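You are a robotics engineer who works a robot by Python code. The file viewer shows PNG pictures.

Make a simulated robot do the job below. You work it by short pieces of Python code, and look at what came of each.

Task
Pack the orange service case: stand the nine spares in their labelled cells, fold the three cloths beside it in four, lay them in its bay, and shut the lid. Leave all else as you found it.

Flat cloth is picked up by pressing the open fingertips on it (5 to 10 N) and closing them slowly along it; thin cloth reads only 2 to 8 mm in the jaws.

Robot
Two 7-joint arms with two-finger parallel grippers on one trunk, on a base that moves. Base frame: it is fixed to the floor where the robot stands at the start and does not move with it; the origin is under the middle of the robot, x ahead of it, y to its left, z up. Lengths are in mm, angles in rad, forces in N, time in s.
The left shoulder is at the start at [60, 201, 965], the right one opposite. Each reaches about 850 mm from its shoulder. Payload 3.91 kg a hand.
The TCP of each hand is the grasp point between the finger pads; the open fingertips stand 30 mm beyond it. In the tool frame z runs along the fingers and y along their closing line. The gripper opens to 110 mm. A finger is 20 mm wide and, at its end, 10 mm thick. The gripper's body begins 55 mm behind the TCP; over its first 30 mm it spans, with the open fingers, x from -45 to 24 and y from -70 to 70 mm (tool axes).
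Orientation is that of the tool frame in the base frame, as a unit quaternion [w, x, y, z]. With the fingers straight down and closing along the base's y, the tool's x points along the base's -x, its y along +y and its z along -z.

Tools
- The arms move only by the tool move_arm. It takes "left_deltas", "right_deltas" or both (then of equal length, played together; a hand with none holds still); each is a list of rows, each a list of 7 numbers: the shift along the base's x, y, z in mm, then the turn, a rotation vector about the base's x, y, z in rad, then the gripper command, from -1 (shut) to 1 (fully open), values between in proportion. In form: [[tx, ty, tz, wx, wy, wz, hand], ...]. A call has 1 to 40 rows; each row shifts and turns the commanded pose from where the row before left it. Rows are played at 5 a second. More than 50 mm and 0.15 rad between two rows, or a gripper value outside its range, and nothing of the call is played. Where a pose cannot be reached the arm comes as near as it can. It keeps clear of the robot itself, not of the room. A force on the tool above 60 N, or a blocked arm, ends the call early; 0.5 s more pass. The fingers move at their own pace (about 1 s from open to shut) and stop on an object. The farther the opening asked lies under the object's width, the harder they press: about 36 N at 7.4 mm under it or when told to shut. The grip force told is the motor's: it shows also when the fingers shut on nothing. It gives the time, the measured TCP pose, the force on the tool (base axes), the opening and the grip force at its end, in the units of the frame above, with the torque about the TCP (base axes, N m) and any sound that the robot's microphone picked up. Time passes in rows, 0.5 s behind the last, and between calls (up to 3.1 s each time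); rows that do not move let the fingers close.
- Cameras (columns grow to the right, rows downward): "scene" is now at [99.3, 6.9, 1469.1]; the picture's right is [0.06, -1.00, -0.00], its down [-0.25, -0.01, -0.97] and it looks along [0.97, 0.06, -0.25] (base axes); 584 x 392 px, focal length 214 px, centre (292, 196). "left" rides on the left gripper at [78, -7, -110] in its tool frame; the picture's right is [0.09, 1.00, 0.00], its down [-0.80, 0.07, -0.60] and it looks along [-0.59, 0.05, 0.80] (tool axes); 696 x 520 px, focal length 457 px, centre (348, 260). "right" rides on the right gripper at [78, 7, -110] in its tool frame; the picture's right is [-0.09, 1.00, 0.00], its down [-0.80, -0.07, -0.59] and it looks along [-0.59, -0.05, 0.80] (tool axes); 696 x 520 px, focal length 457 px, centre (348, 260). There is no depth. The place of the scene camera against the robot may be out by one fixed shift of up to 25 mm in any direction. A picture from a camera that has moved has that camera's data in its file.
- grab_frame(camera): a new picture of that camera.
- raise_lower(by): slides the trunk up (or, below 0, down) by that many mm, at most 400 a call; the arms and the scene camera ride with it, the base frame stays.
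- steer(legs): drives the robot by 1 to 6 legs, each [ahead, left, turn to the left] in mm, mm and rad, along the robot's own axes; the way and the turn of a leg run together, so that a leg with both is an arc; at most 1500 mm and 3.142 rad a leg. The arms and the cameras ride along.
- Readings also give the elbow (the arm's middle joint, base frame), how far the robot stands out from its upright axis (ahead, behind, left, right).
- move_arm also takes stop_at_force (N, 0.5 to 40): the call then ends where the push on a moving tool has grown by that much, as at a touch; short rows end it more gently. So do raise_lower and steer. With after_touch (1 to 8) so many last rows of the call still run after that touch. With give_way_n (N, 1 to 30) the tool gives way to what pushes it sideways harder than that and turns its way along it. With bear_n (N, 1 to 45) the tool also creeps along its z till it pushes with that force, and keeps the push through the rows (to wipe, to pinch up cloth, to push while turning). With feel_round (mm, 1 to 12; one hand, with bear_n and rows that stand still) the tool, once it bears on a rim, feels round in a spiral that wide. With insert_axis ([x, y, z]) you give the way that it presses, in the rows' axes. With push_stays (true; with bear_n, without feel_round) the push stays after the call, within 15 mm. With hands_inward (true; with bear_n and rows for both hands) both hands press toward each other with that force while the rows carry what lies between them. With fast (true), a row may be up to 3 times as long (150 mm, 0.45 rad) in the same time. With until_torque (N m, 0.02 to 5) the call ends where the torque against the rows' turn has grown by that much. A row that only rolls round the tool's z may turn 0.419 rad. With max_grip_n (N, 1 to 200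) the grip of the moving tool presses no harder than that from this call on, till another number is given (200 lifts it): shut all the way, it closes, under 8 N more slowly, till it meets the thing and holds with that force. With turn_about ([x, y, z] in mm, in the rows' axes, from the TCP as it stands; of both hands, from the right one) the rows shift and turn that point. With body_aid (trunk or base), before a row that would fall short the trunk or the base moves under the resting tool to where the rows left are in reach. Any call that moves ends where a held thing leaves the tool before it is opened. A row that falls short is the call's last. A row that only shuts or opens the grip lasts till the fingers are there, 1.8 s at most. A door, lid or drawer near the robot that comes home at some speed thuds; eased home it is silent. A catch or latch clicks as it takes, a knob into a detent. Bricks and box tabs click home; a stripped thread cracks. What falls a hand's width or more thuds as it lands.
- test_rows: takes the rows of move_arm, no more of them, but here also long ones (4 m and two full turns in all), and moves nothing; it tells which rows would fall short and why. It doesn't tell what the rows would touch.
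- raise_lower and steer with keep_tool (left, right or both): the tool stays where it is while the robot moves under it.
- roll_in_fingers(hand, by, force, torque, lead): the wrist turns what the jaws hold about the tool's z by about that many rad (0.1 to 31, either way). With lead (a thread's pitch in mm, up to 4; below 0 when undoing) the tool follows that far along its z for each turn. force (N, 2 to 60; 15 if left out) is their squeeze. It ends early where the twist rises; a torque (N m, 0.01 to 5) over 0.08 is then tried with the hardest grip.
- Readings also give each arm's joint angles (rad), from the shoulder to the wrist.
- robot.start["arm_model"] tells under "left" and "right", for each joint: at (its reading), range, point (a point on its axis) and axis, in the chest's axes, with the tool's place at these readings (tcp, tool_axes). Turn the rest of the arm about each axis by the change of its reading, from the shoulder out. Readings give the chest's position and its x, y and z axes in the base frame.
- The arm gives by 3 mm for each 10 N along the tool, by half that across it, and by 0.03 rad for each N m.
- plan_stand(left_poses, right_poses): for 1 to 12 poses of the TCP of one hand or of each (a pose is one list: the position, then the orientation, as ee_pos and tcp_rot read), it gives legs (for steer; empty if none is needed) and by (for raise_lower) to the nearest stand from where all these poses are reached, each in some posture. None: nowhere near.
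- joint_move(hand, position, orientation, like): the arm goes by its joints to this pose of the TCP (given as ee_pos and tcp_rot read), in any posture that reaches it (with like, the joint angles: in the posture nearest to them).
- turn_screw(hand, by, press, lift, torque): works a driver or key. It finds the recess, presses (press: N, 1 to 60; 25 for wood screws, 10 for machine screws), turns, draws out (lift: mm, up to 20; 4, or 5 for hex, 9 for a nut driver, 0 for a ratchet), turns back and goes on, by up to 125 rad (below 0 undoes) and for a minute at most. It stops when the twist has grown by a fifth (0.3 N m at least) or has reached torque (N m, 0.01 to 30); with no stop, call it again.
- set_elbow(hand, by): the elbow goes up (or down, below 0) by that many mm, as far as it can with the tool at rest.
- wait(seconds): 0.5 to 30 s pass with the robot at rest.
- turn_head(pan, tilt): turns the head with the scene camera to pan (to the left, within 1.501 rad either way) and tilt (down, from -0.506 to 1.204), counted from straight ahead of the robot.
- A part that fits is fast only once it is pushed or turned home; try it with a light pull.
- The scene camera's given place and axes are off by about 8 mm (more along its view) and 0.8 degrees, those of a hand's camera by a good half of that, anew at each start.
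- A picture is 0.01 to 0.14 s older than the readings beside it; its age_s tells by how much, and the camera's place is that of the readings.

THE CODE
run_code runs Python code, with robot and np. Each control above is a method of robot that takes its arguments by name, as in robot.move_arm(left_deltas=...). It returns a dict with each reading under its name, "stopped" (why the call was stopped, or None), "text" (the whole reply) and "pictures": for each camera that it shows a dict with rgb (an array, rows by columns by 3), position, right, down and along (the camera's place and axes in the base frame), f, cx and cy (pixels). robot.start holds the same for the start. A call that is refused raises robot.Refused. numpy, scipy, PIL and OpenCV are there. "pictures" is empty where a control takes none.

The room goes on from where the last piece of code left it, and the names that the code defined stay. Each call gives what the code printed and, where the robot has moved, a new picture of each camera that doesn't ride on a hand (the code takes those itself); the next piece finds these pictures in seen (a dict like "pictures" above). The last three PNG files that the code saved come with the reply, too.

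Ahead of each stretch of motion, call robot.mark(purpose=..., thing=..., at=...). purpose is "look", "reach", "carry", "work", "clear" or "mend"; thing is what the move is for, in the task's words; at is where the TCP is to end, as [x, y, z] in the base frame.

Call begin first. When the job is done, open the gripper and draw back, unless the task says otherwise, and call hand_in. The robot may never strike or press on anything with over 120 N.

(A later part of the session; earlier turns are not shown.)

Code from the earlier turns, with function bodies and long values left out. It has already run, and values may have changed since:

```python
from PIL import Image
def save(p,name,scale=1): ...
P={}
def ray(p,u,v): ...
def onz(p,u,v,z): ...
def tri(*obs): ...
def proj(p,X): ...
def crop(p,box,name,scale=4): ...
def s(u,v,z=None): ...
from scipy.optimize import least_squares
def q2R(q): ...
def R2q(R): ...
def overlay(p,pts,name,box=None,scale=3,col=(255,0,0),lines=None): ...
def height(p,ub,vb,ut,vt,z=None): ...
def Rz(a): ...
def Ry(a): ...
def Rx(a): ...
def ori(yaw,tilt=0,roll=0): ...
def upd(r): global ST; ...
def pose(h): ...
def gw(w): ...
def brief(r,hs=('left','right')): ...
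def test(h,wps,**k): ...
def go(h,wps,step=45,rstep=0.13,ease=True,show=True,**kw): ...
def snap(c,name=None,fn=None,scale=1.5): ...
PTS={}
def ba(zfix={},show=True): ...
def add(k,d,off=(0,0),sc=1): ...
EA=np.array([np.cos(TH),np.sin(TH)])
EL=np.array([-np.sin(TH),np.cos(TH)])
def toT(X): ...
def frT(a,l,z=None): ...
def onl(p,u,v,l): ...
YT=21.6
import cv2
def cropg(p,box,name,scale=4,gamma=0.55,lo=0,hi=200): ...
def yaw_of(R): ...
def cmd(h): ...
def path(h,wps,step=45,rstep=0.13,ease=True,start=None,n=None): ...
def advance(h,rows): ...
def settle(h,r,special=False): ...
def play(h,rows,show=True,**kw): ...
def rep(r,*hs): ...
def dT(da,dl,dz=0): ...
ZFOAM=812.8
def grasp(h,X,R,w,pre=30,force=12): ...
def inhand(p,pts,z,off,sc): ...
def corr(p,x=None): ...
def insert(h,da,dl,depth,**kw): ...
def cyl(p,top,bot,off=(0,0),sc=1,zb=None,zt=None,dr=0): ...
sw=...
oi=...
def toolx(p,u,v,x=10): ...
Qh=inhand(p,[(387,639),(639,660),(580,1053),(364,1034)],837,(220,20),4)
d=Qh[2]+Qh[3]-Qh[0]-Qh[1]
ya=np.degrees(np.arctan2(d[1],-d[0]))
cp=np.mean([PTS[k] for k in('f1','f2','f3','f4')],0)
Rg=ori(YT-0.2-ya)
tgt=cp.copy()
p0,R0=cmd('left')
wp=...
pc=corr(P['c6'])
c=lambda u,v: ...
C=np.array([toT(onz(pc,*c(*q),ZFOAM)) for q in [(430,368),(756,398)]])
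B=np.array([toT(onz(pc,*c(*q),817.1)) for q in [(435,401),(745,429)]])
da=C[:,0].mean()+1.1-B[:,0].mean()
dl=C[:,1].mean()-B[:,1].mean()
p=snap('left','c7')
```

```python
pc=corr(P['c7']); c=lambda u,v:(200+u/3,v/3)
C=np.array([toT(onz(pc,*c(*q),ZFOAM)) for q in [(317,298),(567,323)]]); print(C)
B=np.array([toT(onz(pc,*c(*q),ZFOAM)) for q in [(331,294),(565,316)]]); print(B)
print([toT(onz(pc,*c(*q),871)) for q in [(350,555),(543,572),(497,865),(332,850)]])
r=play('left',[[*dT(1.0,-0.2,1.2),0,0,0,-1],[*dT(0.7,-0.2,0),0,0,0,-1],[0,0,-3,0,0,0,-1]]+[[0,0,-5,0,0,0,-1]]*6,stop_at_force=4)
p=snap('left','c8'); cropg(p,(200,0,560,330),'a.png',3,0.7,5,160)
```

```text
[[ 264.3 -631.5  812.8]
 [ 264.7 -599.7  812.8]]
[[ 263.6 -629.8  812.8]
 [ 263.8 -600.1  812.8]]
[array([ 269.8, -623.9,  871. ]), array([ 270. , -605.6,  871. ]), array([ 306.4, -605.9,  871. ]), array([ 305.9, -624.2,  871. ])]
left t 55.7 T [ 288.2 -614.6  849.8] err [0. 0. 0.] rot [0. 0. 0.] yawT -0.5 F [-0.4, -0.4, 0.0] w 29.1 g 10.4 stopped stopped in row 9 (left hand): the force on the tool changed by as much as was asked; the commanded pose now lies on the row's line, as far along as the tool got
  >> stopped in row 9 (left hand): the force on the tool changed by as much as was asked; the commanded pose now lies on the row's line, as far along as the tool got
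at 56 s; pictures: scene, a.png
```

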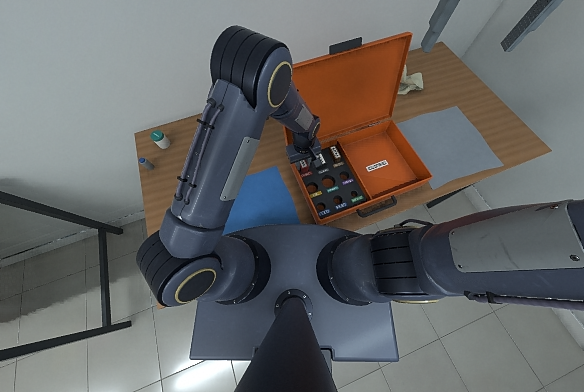

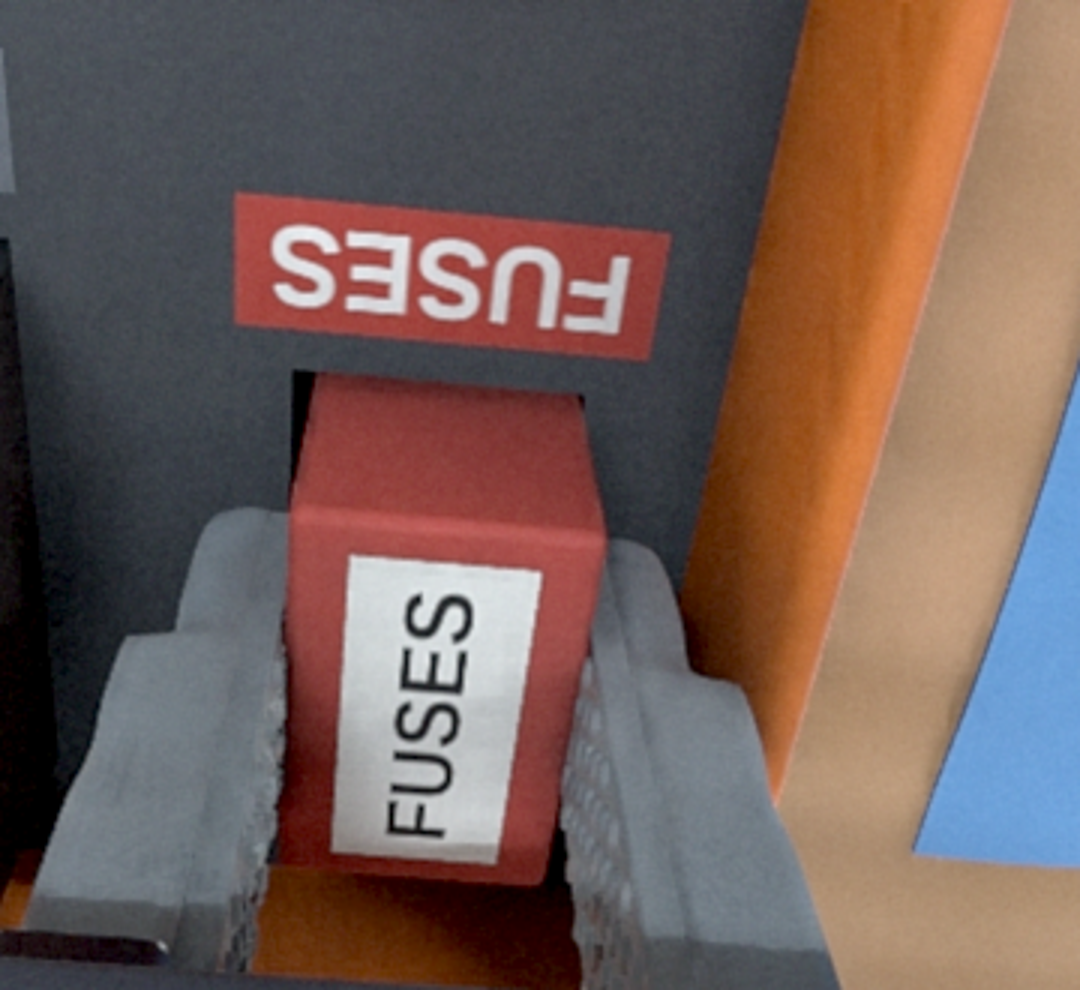

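```python
def release(h,w,thing):
    p,_=cmd(h); robot.mark(purpose="clear",thing=thing,at=(p+[0,0,45]).round().tolist())
    return play(h,[[0,0,0,0,0,0,gw(w)]],show=False)
release('left',36,"FUSES box")
X=np.array([*sw[:2],846.])
robot.mark(purpose="reach",thing="SWABS tube",at=X.round().tolist())
p0,R0=cmd('left')
wp=[(p0+[0,0,45],None,36),(frT(280,-560,925),ori(YT),44),(frT(310,-450,930),None,56),([*X[:2],910],None,56),([*X[:2],880],)]
print(test('left',wp+[(X,)]))
rows=path('left',wp)+[[0,0,-18,0,0,0,gw(56)],[0,0,-11,0,0,0,gw(56)],[0,0,-5,0,0,0,gw(56)]]
r=play('left',rows)
r=play('left',[[0,0,0,0,0,0,-1]],max_grip_n=12)
p=snap('left','swabs_g'); cropg(p,(220,20,480,330),'a.png',4,0.9,0,230)
```

```text
every row is in reach
left t 60.5 T [ 492.6 -359.6  845.9] err [ 0.6 -0.3 -0.1] rot [ 0.2 -0.2 -0. ] yawT -0.0 F [-0.4, -0.5, 0.0] w 56.2 g 0.1 stopped None
left t 62.9 T [ 492.4 -359.7  845.9] err [ 0.4 -0.5 -0.1] rot [ 0.1 -0.1 -0. ] yawT -0.0 F [-0.2, 0.0, 2.2] w 33.3 g 9.7 stopped None
at 63 s; pictures: scene, a.png
```

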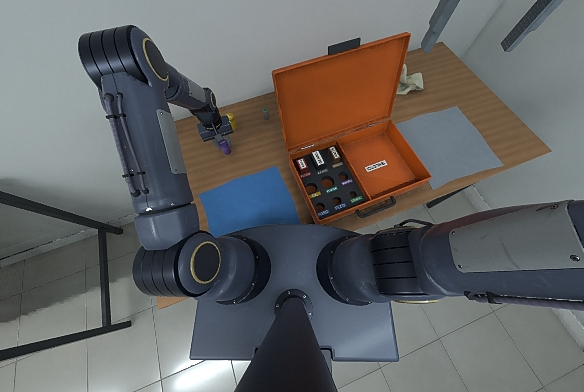

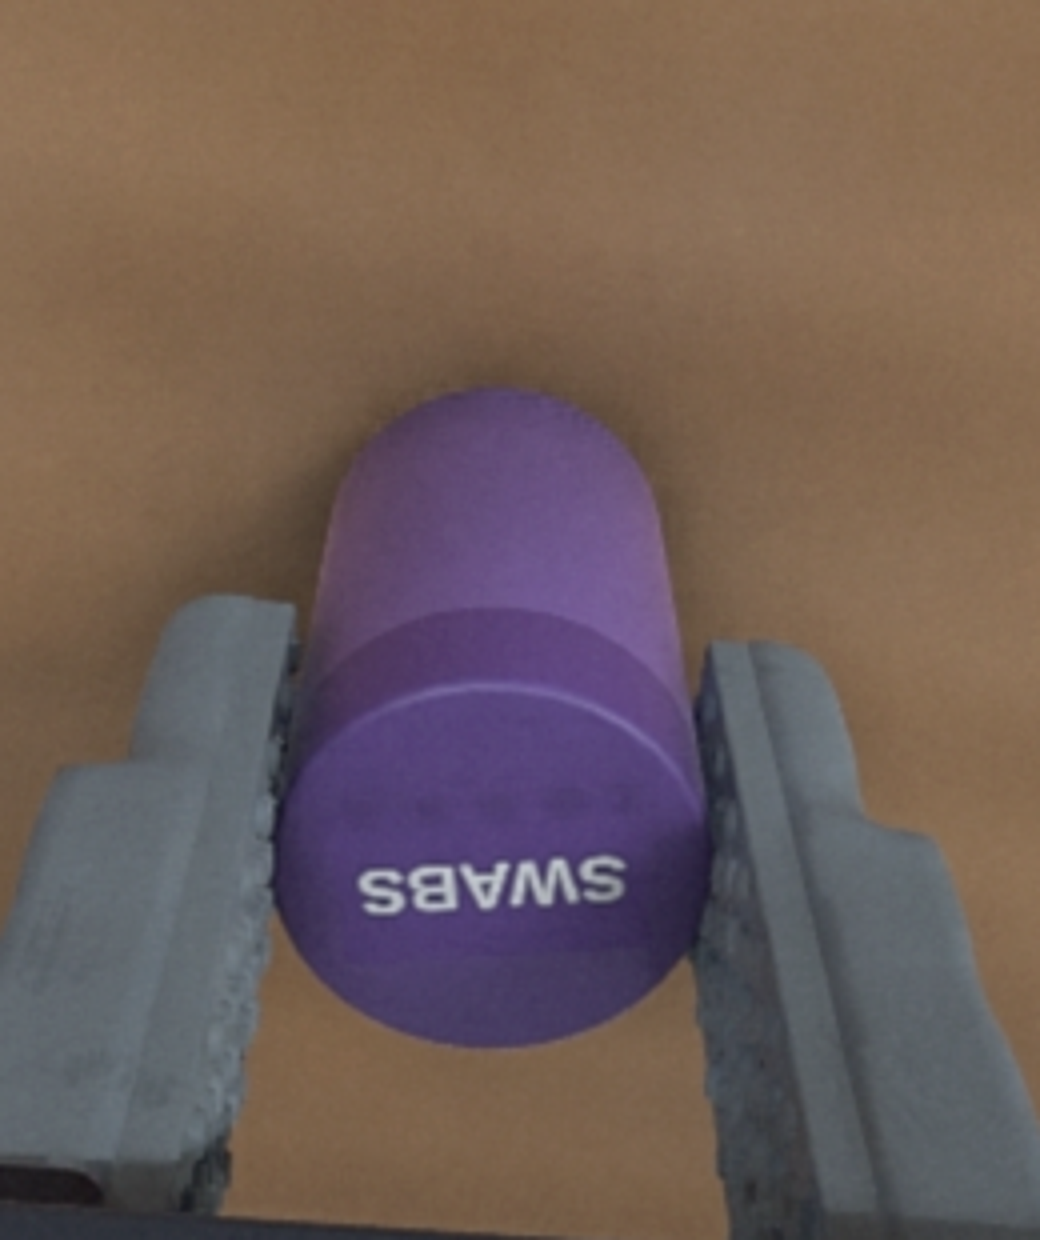

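```python
p=snap('scene','s5')
print(p['position'],P['s4']['position'],p['along'],P['s4']['along'])
A=np.asarray(P['s4']['rgb']).astype(np.float32).mean(2);B=np.asarray(p['rgb']).astype(np.float32).mean(2)
def shift(A,B,box):
    x0,y0,x1,y1=box
    w=np.eye(2,3,dtype=np.float32); m=np.zeros(A.shape,np.uint8); m[y0:y1,x0:x1]=1
    try:
        cc,w=cv2.findTransformECC(A,B,w,cv2.MOTION_TRANSLATION,(3,100,1e-5),m,3); return w[:,2].round(2),round(cc,3)
    except Exception as e: return str(e)[:50]
for n,b in dict(label=(360,155,395,178),handle=(350,190,405,222),rightcorner=(415,160,440,190),grey=(480,145,510,180),lidtop=(385,25,420,50),FL=(305,195,330,225),blue=(255,160,285,185)).items(): print(n,shift(A,B,b))
im=np.hstack([np.asarray(P['s4']['rgb'])[20:235,260:450],np.asarray(p['rgb'])[20:235,260:450]])
Image.fromarray(im).resize((1520,860),Image.BICUBIC).save('a.png')
```

```text
[ 368.8  -24.9 1542.5] [ 368.6  -24.5 1542.7] [ 3.630e-01 -4.000e-04 -9.318e-01] [ 3.631e-01 -6.000e-04 -9.317e-01]
label (array([-0.99,  0.19], dtype=float32), 0.992)
handle (array([-1.11,  0.38], dtype=float32), 0.991)
rightcorner (array([-0.97,  0.08], dtype=float32), 0.994)
grey (array([ 0.01, -0.09], dtype=float32), 0.999)
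lidtop (array([-1.85,  0.16], dtype=float32), 0.997)
FL (array([-1.07,  0.68], dtype=float32), 0.959)
blue (array([-0.02, -0.32], dtype=float32), 0.969)
at 63 s; pictures: a.png
```

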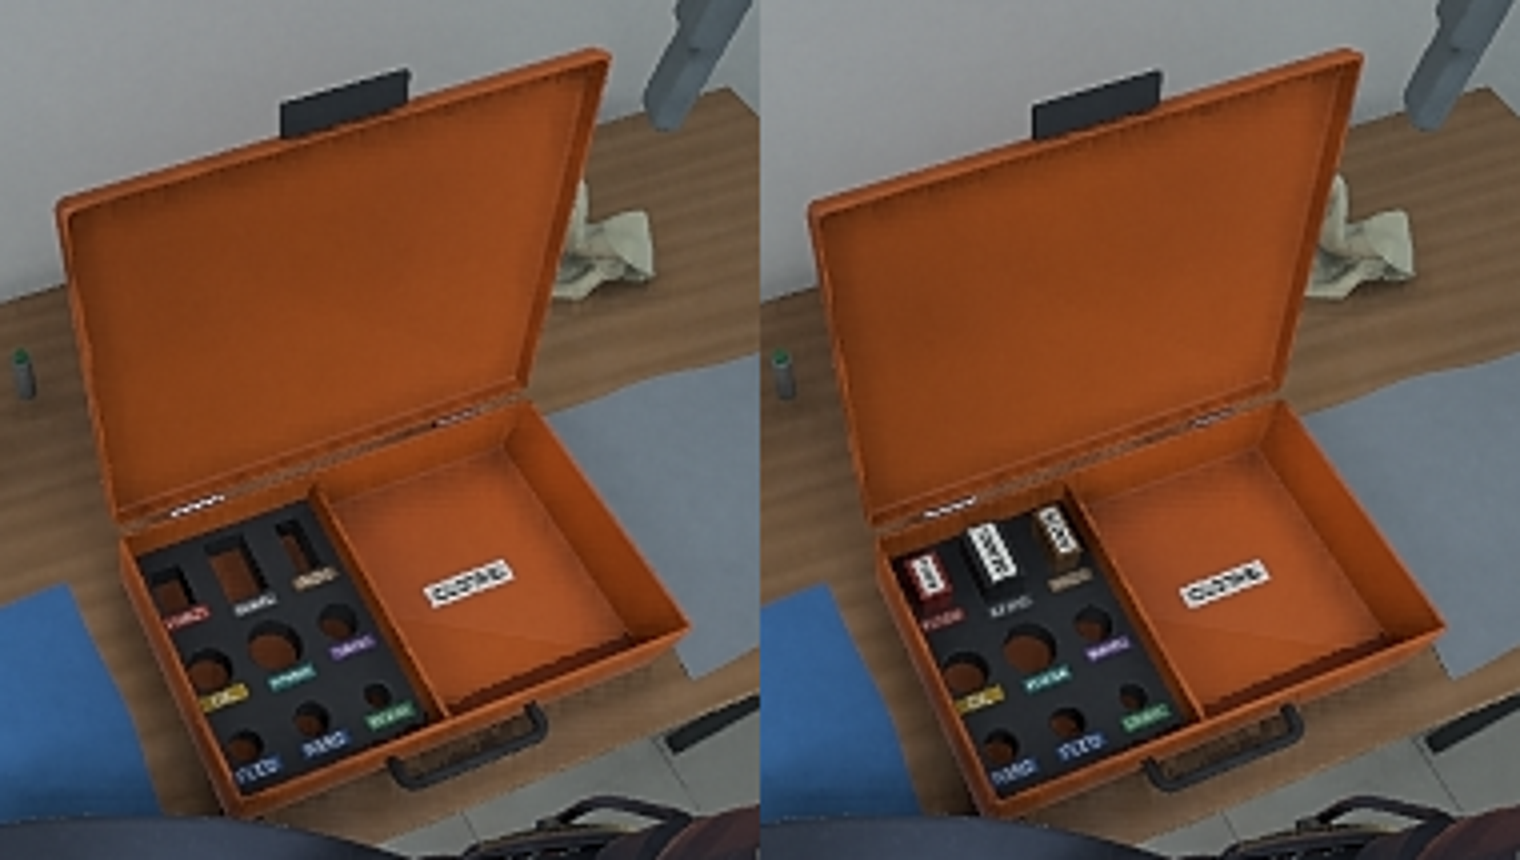

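```python
p=snap('right','r5')
cropg(p,(340,0,600,150),'a.png',5,0.8,0,200)
def case_shift(pa,pb,pts,z,half=9):
    A=np.asarray(pa['rgb']).astype(np.float32).mean(2);B=np.asarray(pb['rgb']).astype(np.float32).mean(2)
    ca,cb=corr(pa),corr(pb); out=[]
    for (u,v),zz in zip(pts,z):
        s_=shift(A,B,(int(u-half),max(0,int(v-half)),int(u+half),int(v+half)))
        X=onz(ca,u,v,zz); Y=onz(cb,u+s_[0][0],v+s_[0][1],zz); out.append((toT(X),toT(Y)-toT(X),s_[1])); print(out[-1])
    return out
o=case_shift(P['r4'],p,[(396,10),(403,30),(304,80),(165,36),(283,206),(565,82),(510,112)],[813,813,784,844,844,844,846],12)
```

```text
(array([ 169.2, -748. ,  813. ]), array([0. , 0.6, 0. ]), 0.977)
(array([ 194.2, -748.8,  813. ]), array([0.3, 4.5, 0. ]), 0.99)
(array([ 197.1, -899. ,  784. ]), array([ 0.7, -4.2,  0. ]), 0.881)
(array([   63.4, -1013.7,   844. ]), array([1.3, 4.1, 0. ]), 0.961)
(array([  333.3, -1009. ,   844. ]), array([1. , 6.2, 0. ]), 0.972)
(array([ 339., -584.,  844.]), array([-0.6,  5.3,  0. ]), 0.979)
(array([ 344.8, -658.6,  846. ]), array([-0.4, -1.8,  0. ]), 0.936)
at 63 s; pictures: a.png
```

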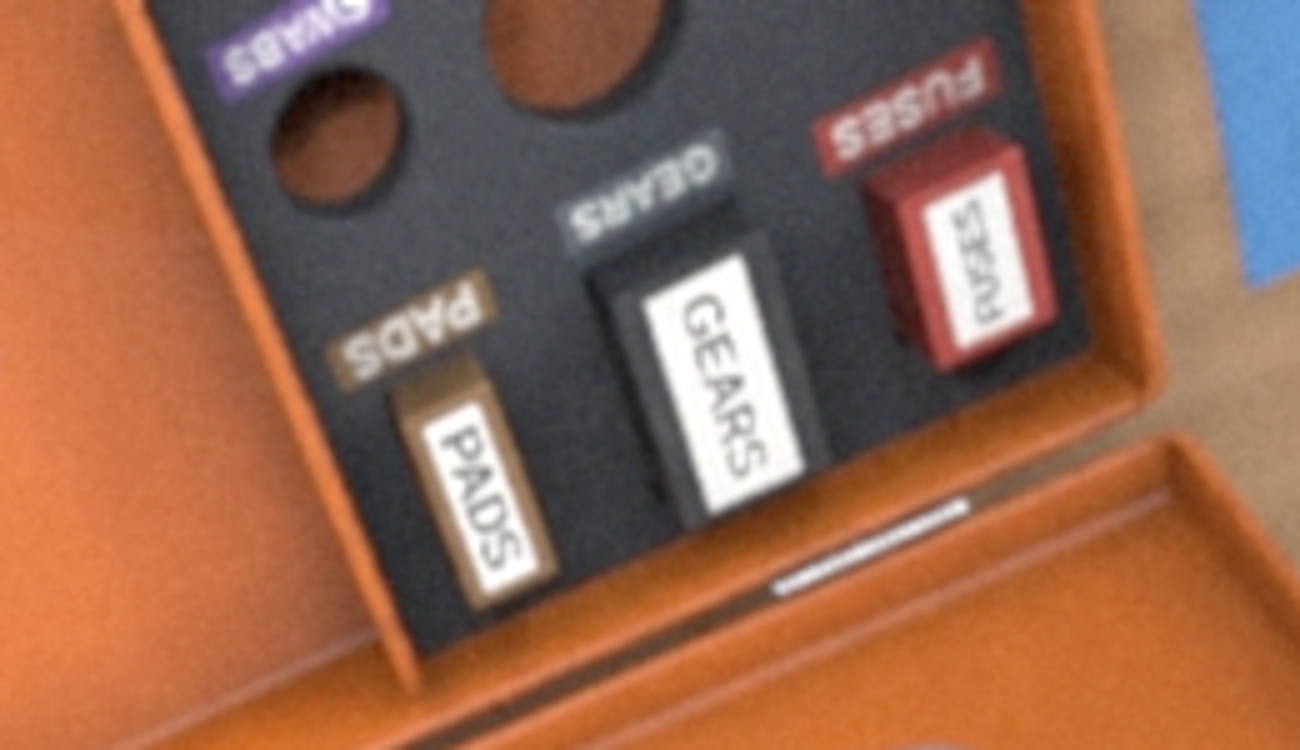

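```python
print(toT(onz(corr(P['r4']),340+325/5,153/5,ZFOAM)),toT(onz(corr(P['r5']),340+343/5,143/5,ZFOAM)))
x=cyl(P['swabs_g'],[(276,865),(330,735),(490,685),(650,745),(708,860),(640,1000),(490,1048),(330,985)],[(340,500),(400,418),(495,387),(600,425),(655,500)],(220,20),4)
p=P['swabs_g']; off=p['tR'].T@(np.array([*x[:2],838])-p['tp']); print(off)
tgt=frT(194.8,-742.0,886)-ori(YT)@np.array([off[0],off[1],0])
robot.mark(purpose="carry",thing="SWABS tube",at=[*tgt[:2],852])
p0,R0=cmd('left')
wp=[(p0+[0,0,45],),(frT(420,-390,930),),(frT(230,-520,945),),(frT(195,-715,940),),([*tgt[:2],918],),([*tgt[:2],886],)]
print(test('left',wp+[([*tgt[:2],850],)]))
```

```text
[ 196.  -746.7  812.8] [ 195.8 -741.8  812.8]
centre [865.5 254. ] [ 492.7 -359.6] dia 33.1 top 838.7 res 0.53
[-0.32221423  0.05012152  7.90072482]
every row is in reach
at 63 s; pictures: scene
```

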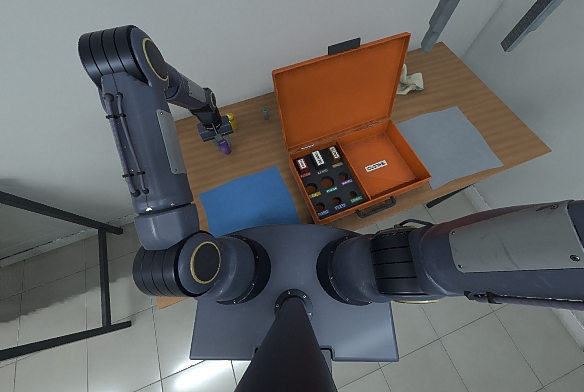

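```python
tgt=tgt+dT(0.6,0.2); wp[-2:]=[([*tgt[:2],918],),([*tgt[:2],886],)]
r=go('left',wp)
p=snap('left','c9'); cropg(p,(180,0,696,330),'a.png',3,0.7,5,160)
```

```text
left t 67.0 T [ 194.9 -742.4  885.5] err [ 0.  -0.6 -0.5] rot [ 0.2 -0.1 -0. ] yawT -0.0 F [-0.1, -0.2, -0.7] w 33.3 g 10.3 stopped None
at 67 s; pictures: scene, a.png
```

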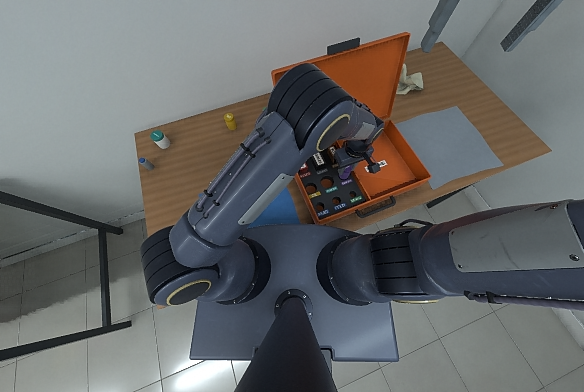

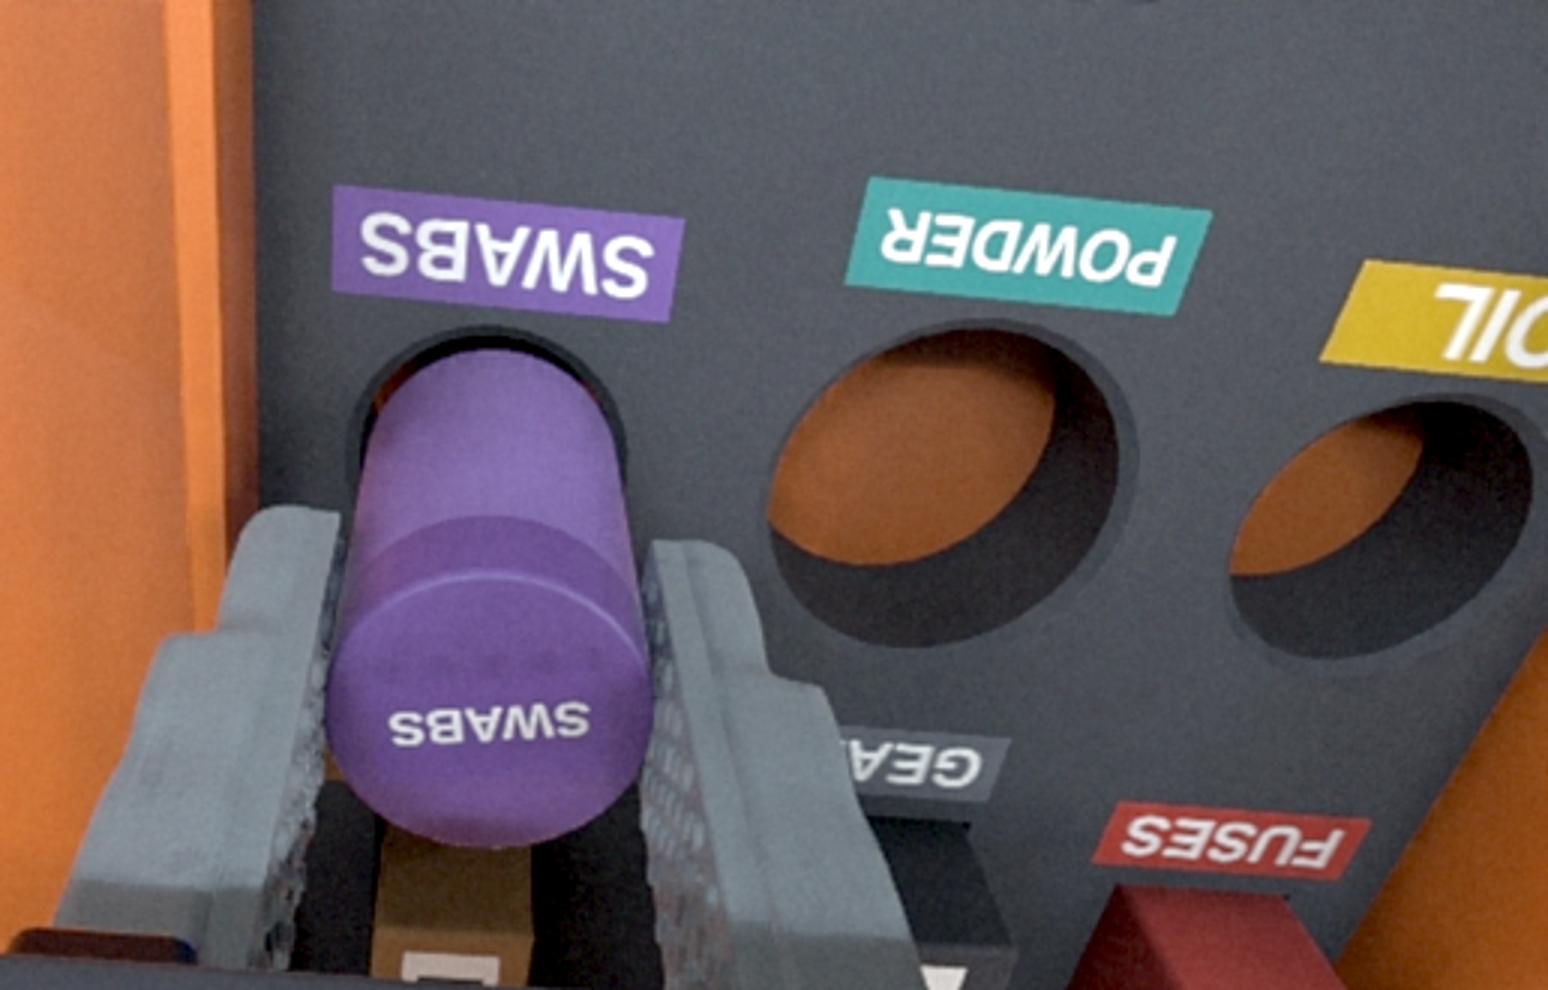

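```python
def circ(p,pts,z,off=(0,0),sc=1,r=None):
    pc=corr(p); X=np.array([onz(pc,off[0]+u/sc,off[1]+v/sc,z)[:2] for u,v in pts])
    s_=least_squares(lambda x:np.r_[np.linalg.norm(X-x[:2],axis=1)-(x[2] if r is None else r),1e-4*x[2]],[*X.mean(0),15])
    print('circle',toT(s_.x[:2]),'dia',round(2*(s_.x[2] if r is None else r),1),'res',np.abs(s_.fun).max().round(2)); return s_.x[:2]
p=P['c9']; k=dict(off=(180,0),sc=3)
h_=circ(p,[(347,450),(365,388),(420,340),(495,323),(570,345),(615,395),(628,450)],ZFOAM,**k)
b_=circ(p,[(372,425),(420,370),(495,349),(570,375),(612,430)],817.6,r=16.6,**k)
CP=circ(p,[(765,520),(795,425),(880,348),(990,318),(1085,350),(1138,455),(1085,585),(900,660),(790,615)],ZFOAM,**k)
CP2=circ(p,[(769,520),(880,358),(990,328),(1075,358),(1118,455),(1065,580),(905,648),(800,612)],ZFOAM-1.5,**k)
CO=circ(p,[(1231,570),(1265,485),(1350,420),(1445,400),(1510,425),(1533,485),(1470,600),(1330,660),(1255,635)],ZFOAM-1.5,**k)
print('labels',[toT(onz(corr(p),180+u/3,v/3,ZFOAM)) for u,v in [(331,290),(668,323),(844,283),(1175,317),(1318,360),(1091,861),(1340,879)]])
def correct(h,d,depth,f=4):
    e=(pose(h)[0]-cmd(h)[0])[:2]; d=np.array(d)+0.6*e; print('shift',d.round(1))
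    return insert(h,d@EA,d@EL,depth,f=f)
r=correct('left',h_-b_,38)
p=snap('left','c10'); cropg(p,(200,0,560,330),'a.png',3,0.7,5,160)
```

```text
circle [ 196.4 -742.4] dia 39.5 res 0.2
circle [ 194.9 -742.1] dia 33.2 res 0.52
circle [ 196.7 -676.2] dia 53.0 res 0.7
circle [ 196.9 -676.7] dia 49.8 res 0.67
circle [ 196.5 -610.7] dia 42.0 res 0.25
labels [array([ 174.5, -764.8,  812.8]), array([ 174.6, -720.6,  812.8]), array([ 167.4, -698.7,  812.8]), array([ 167.6, -654. ,  812.8]), array([ 171.4, -632.5,  812.8]), array([ 259.6, -632.1,  812.8]), array([ 259.7, -587. ,  812.8])]
shift [ 1.5 -0.1]
left t 69.5 T [ 196.3 -742.5  851.8] err [0. 0. 0.] rot [0. 0. 0.] yawT -0.0 F [-0.3, 0.0, -0.3] w 33.3 g 10.6 stopped stopped in row 9 (left hand): the force on the tool changed by as much as was asked; the commanded pose now lies on the row's line, as far along as the tool got
  >> stopped in row 9 (left hand): the force on the tool changed by as much as was asked; the commanded pose now lies on the row's line, as far along as the tool got
at 69 s; pictures: scene, a.png
```

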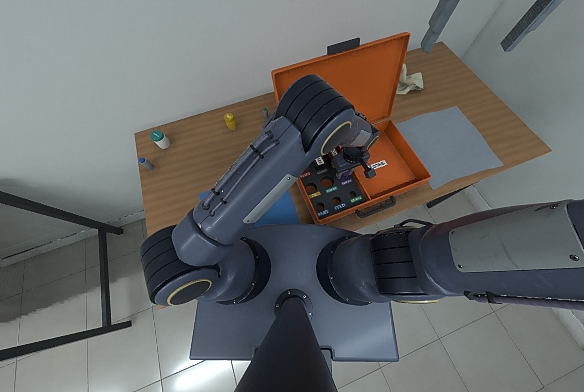

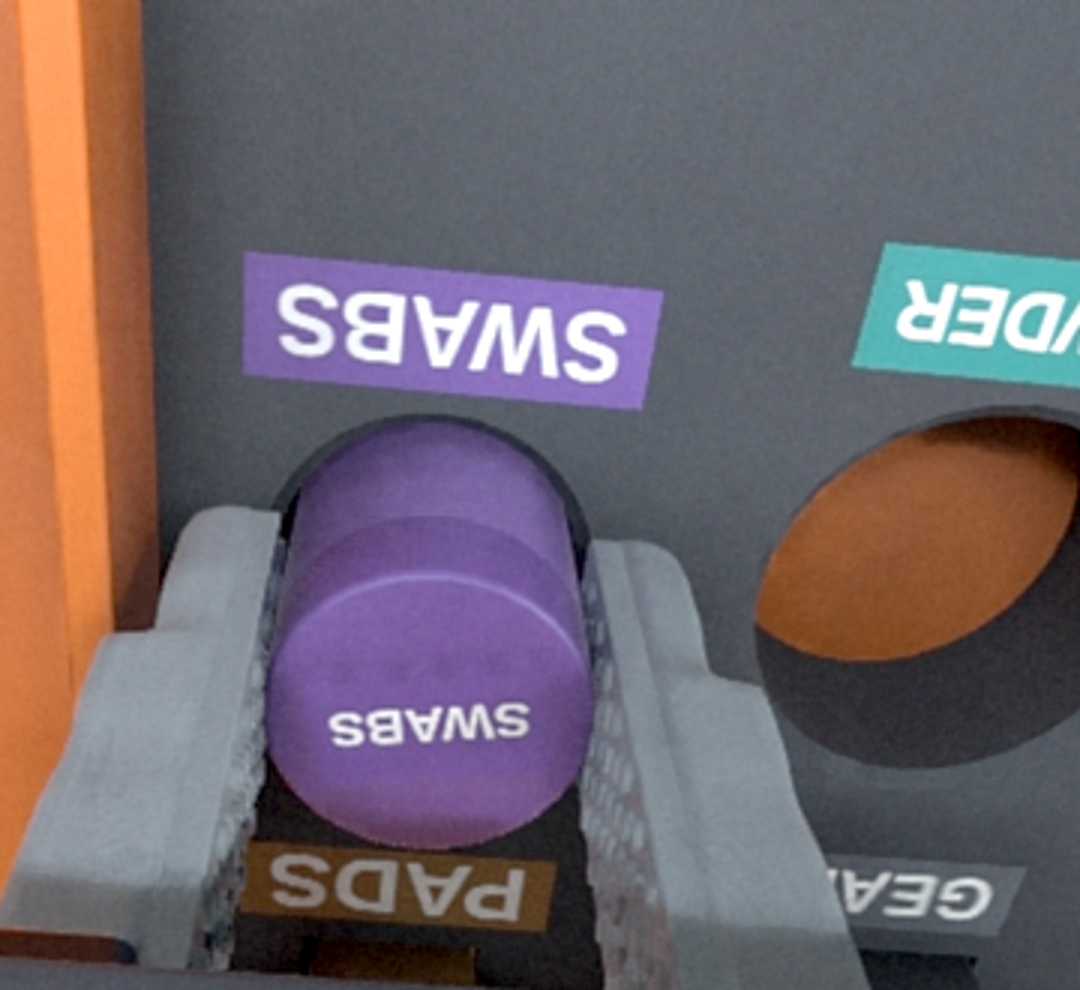

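```python
def depart(h,w,wps,up=62,**k):
    # rise straight out of the cell, then flow on
    p0,R0=cmd(h); g=gw(w)
    rows=[[0,0,up*.3,0,0,0,g],[0,0,up*.7,0,0,0,g]]
    rest=path(h,wps,start=(p0+[0,0,up],R0,g),**k)
    return rows+rest
def down(dz,w): return [[0,0,-dz*f,0,0,0,gw(w)] for f in(.53,.32,.15)]
def trows(h,rows): return robot.test_rows(**{h+'_deltas':rows[:40]})['text']
release('left',38,"SWABS tube")
X=np.array([*oi[:2],846.])
robot.mark(purpose="reach",thing="OIL bottle",at=X.round().tolist())
wp=[(frT(200,-690,935),ori(YT-5),42),(frT(270,-480,940),ori(YT-40),60),(frT(450,-420,935),ori(YT-70),62),([*X[:2],910],ori(YT-90),62),([*X[:2],880],)]
rows=depart('left',38,wp)+down(34,62); print(len(rows),trows('left',rows))
```

```text
21 every row is in reach
at 70 s; pictures: scene
```

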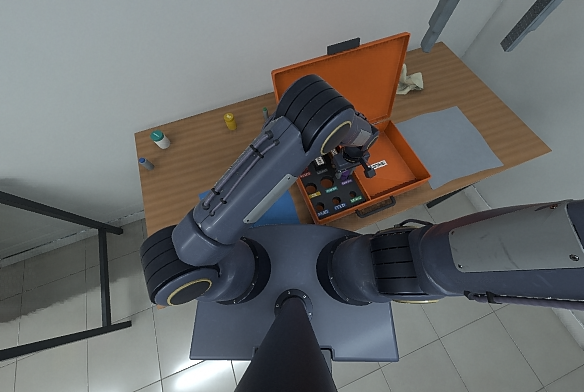

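```python
r=play('left',rows)
r=play('left',[[0,0,0,0,0,0,-1]],max_grip_n=12)
p=snap('left','oil_g'); cropg(p,(220,20,480,330),'a.png',4,0.9,0,230); save(p,'left.png',1.5)
```

```text
left t 75.4 T [ 608.7 -417.2  845.8] err [-0.5 -0.8 -0.2] rot [-0.2  0.1  0. ] yawT -90.0 F [-0.1, -0.1, 0.4] w 59.7 g 0.0 stopped None
left t 77.5 T [ 609.4 -417.7  846.2] err [ 0.4 -1.   0.2] rot [-0.2  0.3  0. ] yawT -90.0 F [-0.5, -0.1, -0.2] w 39.4 g 10.3 stopped None
at 78 s; pictures: scene, a.png, left.png
```

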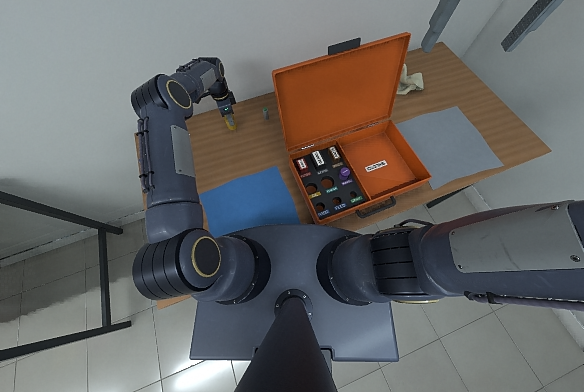

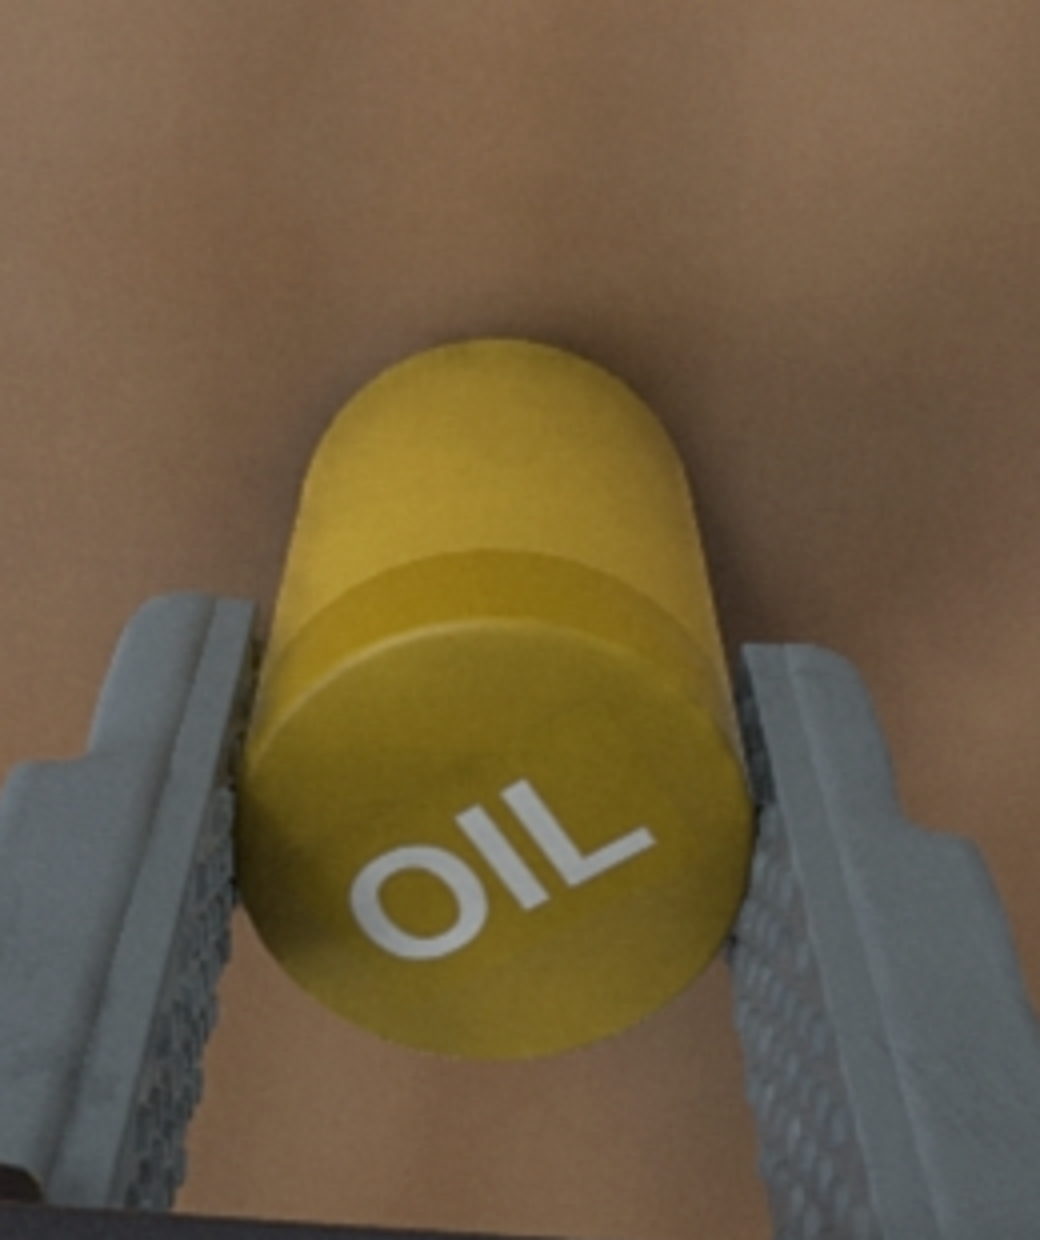

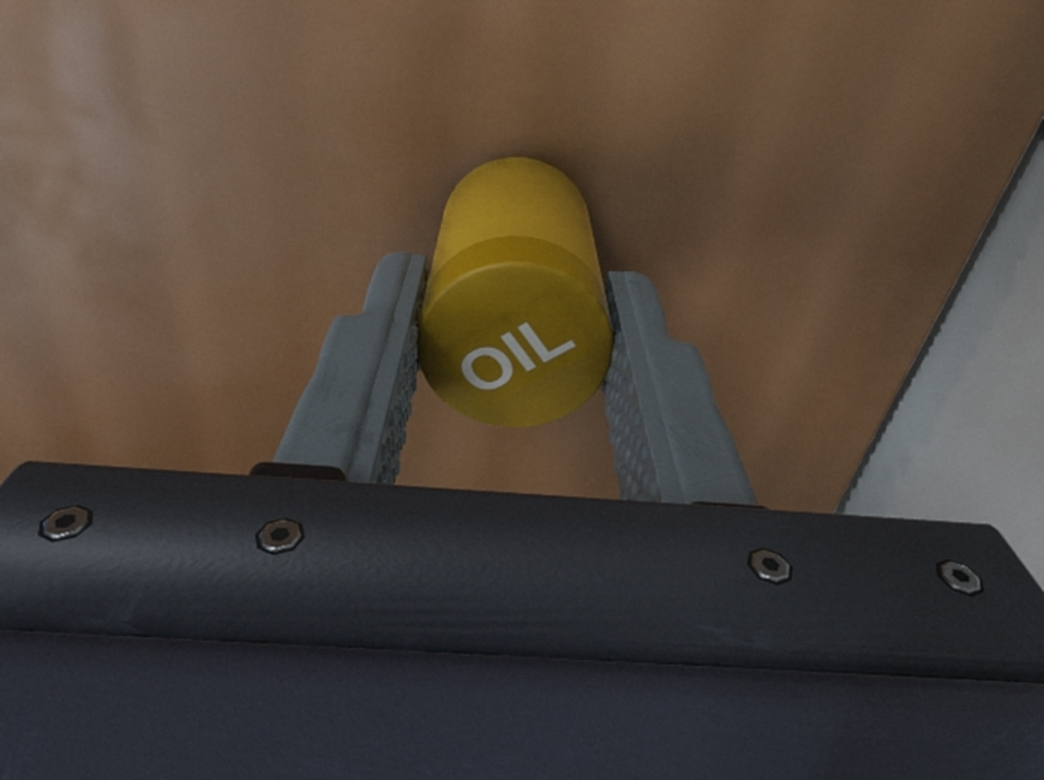

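```python
x=cyl(P['oil_g'],[(237,835),(300,697),(495,621),(680,685),(756,830),(680,995),(495,1058),(300,985)],[(305,480),(380,372),(500,338),(620,378),(682,460)],(220,20),4)
p=P['oil_g']; off=p['tR'].T@(np.array([*x[:2],838])-p['tp']); print(off)
Rg=ori(YT-90); tgt=np.array([*CO,886])-Rg@np.array([off[0],off[1],0])
robot.mark(purpose="carry",thing="OIL bottle",at=[*tgt[:2],852])
p0,R0=cmd('left')
wp=[(p0+[0,0,45],),(frT(560,-415,925),),(frT(290,-450,945),),(frT(205,-585,938),),([*tgt[:2],918],),([*tgt[:2],886],)]
t=test('left',wp+[([*tgt[:2],850],)]); print(t)
if 'every row' in t:
    r=go('left',wp)
    p=snap('left','c11'); cropg(p,(0,0,516,330),'a.png',3,0.7,5,160)
```

```text
centre [994.8 244.4] [ 609.3 -416.2] dia 39.3 top 839.0 res 0.56
[ 1.51558317 -0.04710979  8.19805366]
every row is in reach
left t 81.0 T [ 195.1 -613.3  886.5] err [-0.9 -1.5  0.5] rot [0.1 0.1 0.2] yawT -89.8 F [-0.2, -0.1, -0.7] w 39.4 g 11.0 stopped None
at 81 s; pictures: scene, a.png
```

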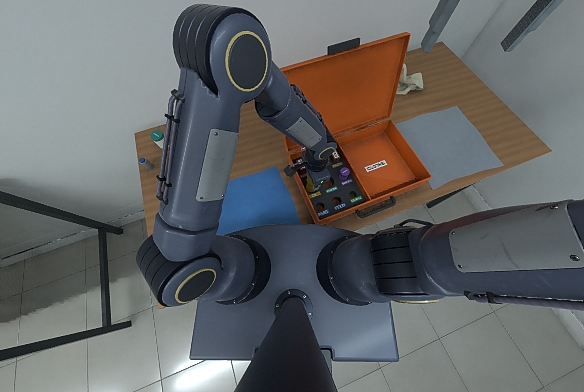

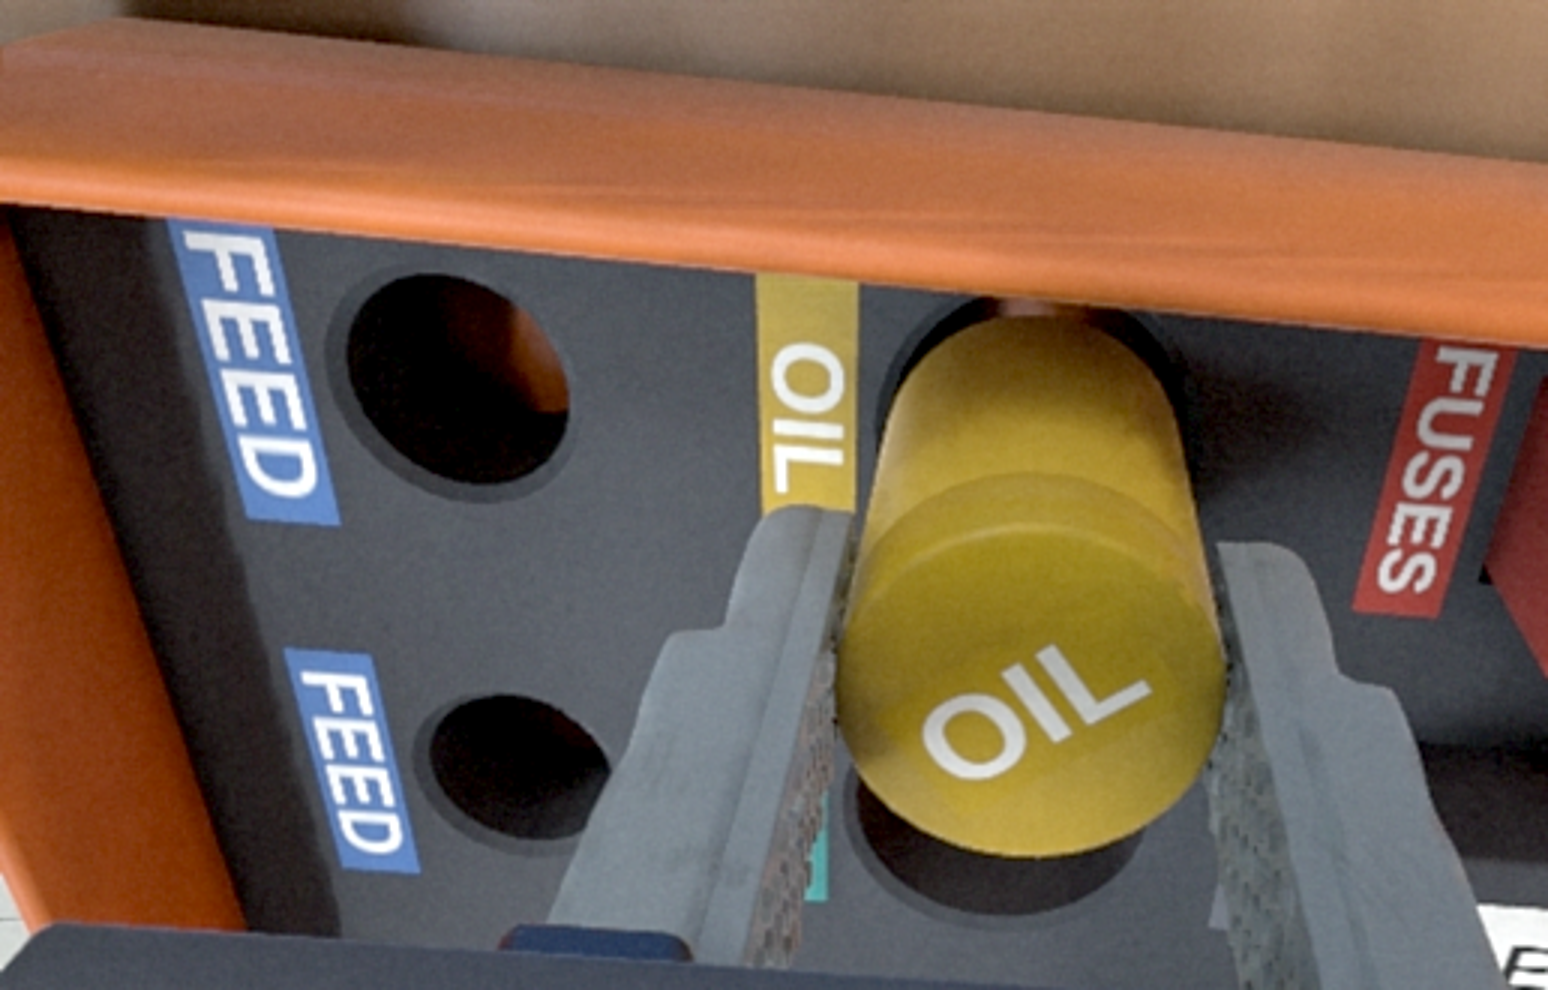

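```python
p=P['c11']; k=dict(off=(0,0),sc=3)
h_=circ(p,[(876,420),(888,365),(920,322),(960,297),(1150,322),(1180,365),(1190,420)],ZFOAM,**k)
h2=circ(p,[(890,385),(925,335),(975,302),(1125,315),(1160,355),(1174,400)],ZFOAM-1.5,r=21,**k)
b_=circ(p,[(888,400),(945,338),(1035,313),(1125,345),(1168,405)],818.3,r=19.7,**k)
FA=circ(p,[(347,350),(372,293),(430,273),(520,305),(568,395),(555,450),(490,482),(400,448)],ZFOAM-1.5,**k)
FB=circ(p,[(429,750),(450,712),(505,695),(580,722),(570,835),(530,839),(460,810)],ZFOAM-1.5,**k)
print(toT(CO))
d=(h_+h2+CO)/3-b_; print(d)
r=correct('left',d,39)
p=snap('left','c12'); cropg(p,(200,0,560,330),'a.png',3,0.7,5,160)
```

```text
circle [ 195.1 -611. ] dia 44.0 res 0.4
circle [ 195.  -612.1] dia 42 res 0.58
circle [ 194.4 -611.5] dia 39.4 res 0.55
circle [ 116.2 -611.2] dia 29.3 res 0.17
circle [ 116.3 -677.1] dia 29.5 res 0.19
[ 196.5 -610.7]
[0.98110348 0.66589502]
shift [ 0.4 -0.2]
left t 82.3 T [ 195.8 -613.9  881. ] err [0. 0. 0.] rot [0. 0. 0.] yawT -89.8 F [-0.3, -0.2, -0.9] w 39.4 g 10.2 stopped stopped in row 4 (left hand): the force on the tool changed by as much as was asked; the commanded pose now lies on the row's line, as far along as the tool got
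  >> stopped in row 4 (left hand): the force on the tool changed by as much as was asked; the commanded pose now lies on the row's line, as far along as the tool got
at 82 s; pictures: scene, a.png
```

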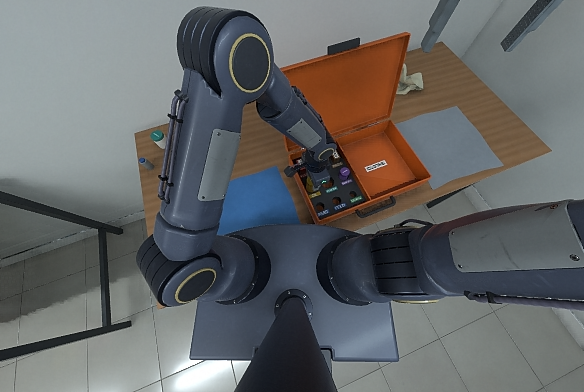

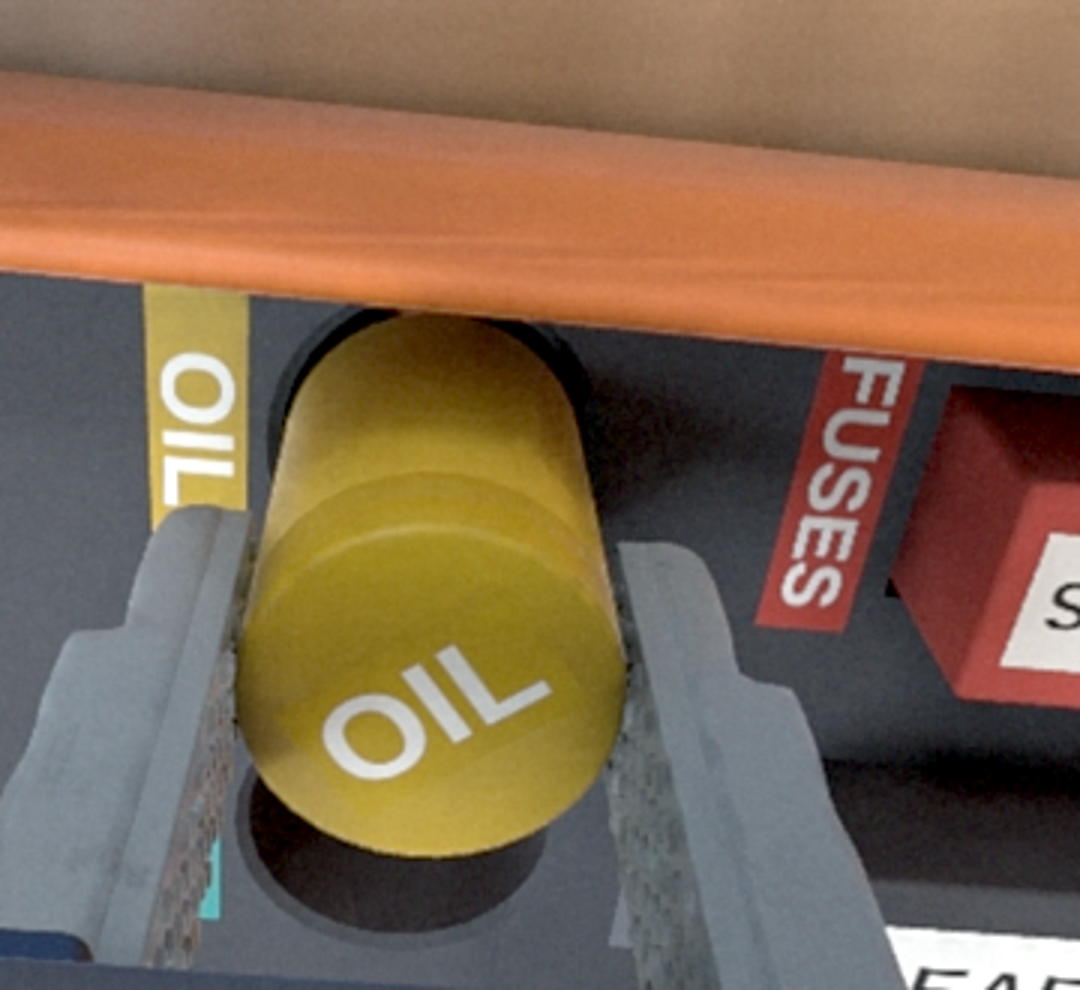

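```python
p=P['c12']; k=dict(off=(200,0),sc=3)
h_=circ(p,[(268,440),(280,375),(315,330),(355,306),(535,325),(575,362),(589,420)],ZFOAM,r=22.5,**k)
b_=circ(p,[(286,415),(340,340),(435,313),(525,345),(570,410)],812.9,r=19.7,**k)
r=play('left',[[*dT(0,1.0,1.0),0,0,0,-1],[*dT(0,0.9,0),0,0,0,-1],[0,0,-3,0,0,0,-1]]+[[0,0,-5.2,0,0,0,-1]]*6,stop_at_force=4)
p=snap('left','c13'); cropg(p,(200,0,560,330),'a.png',3,0.7,5,160)
```

```text
circle [ 195.2 -612. ] dia 45.0 res 0.61
circle [ 195.1 -612.1] dia 39.4 res 0.31
left t 84.9 T [ 196.1 -612.1  852.1] err [0. 0. 0.] rot [0. 0. 0.] yawT -89.8 F [0.0, -0.1, -0.8] w 39.4 g 10.2 stopped stopped in row 9 (left hand): the force on the tool changed by as much as was asked; the commanded pose now lies on the row's line, as far along as the tool got
  >> stopped in row 9 (left hand): the force on the tool changed by as much as was asked; the commanded pose now lies on the row's line, as far along as the tool got
at 85 s; pictures: scene, a.png
```

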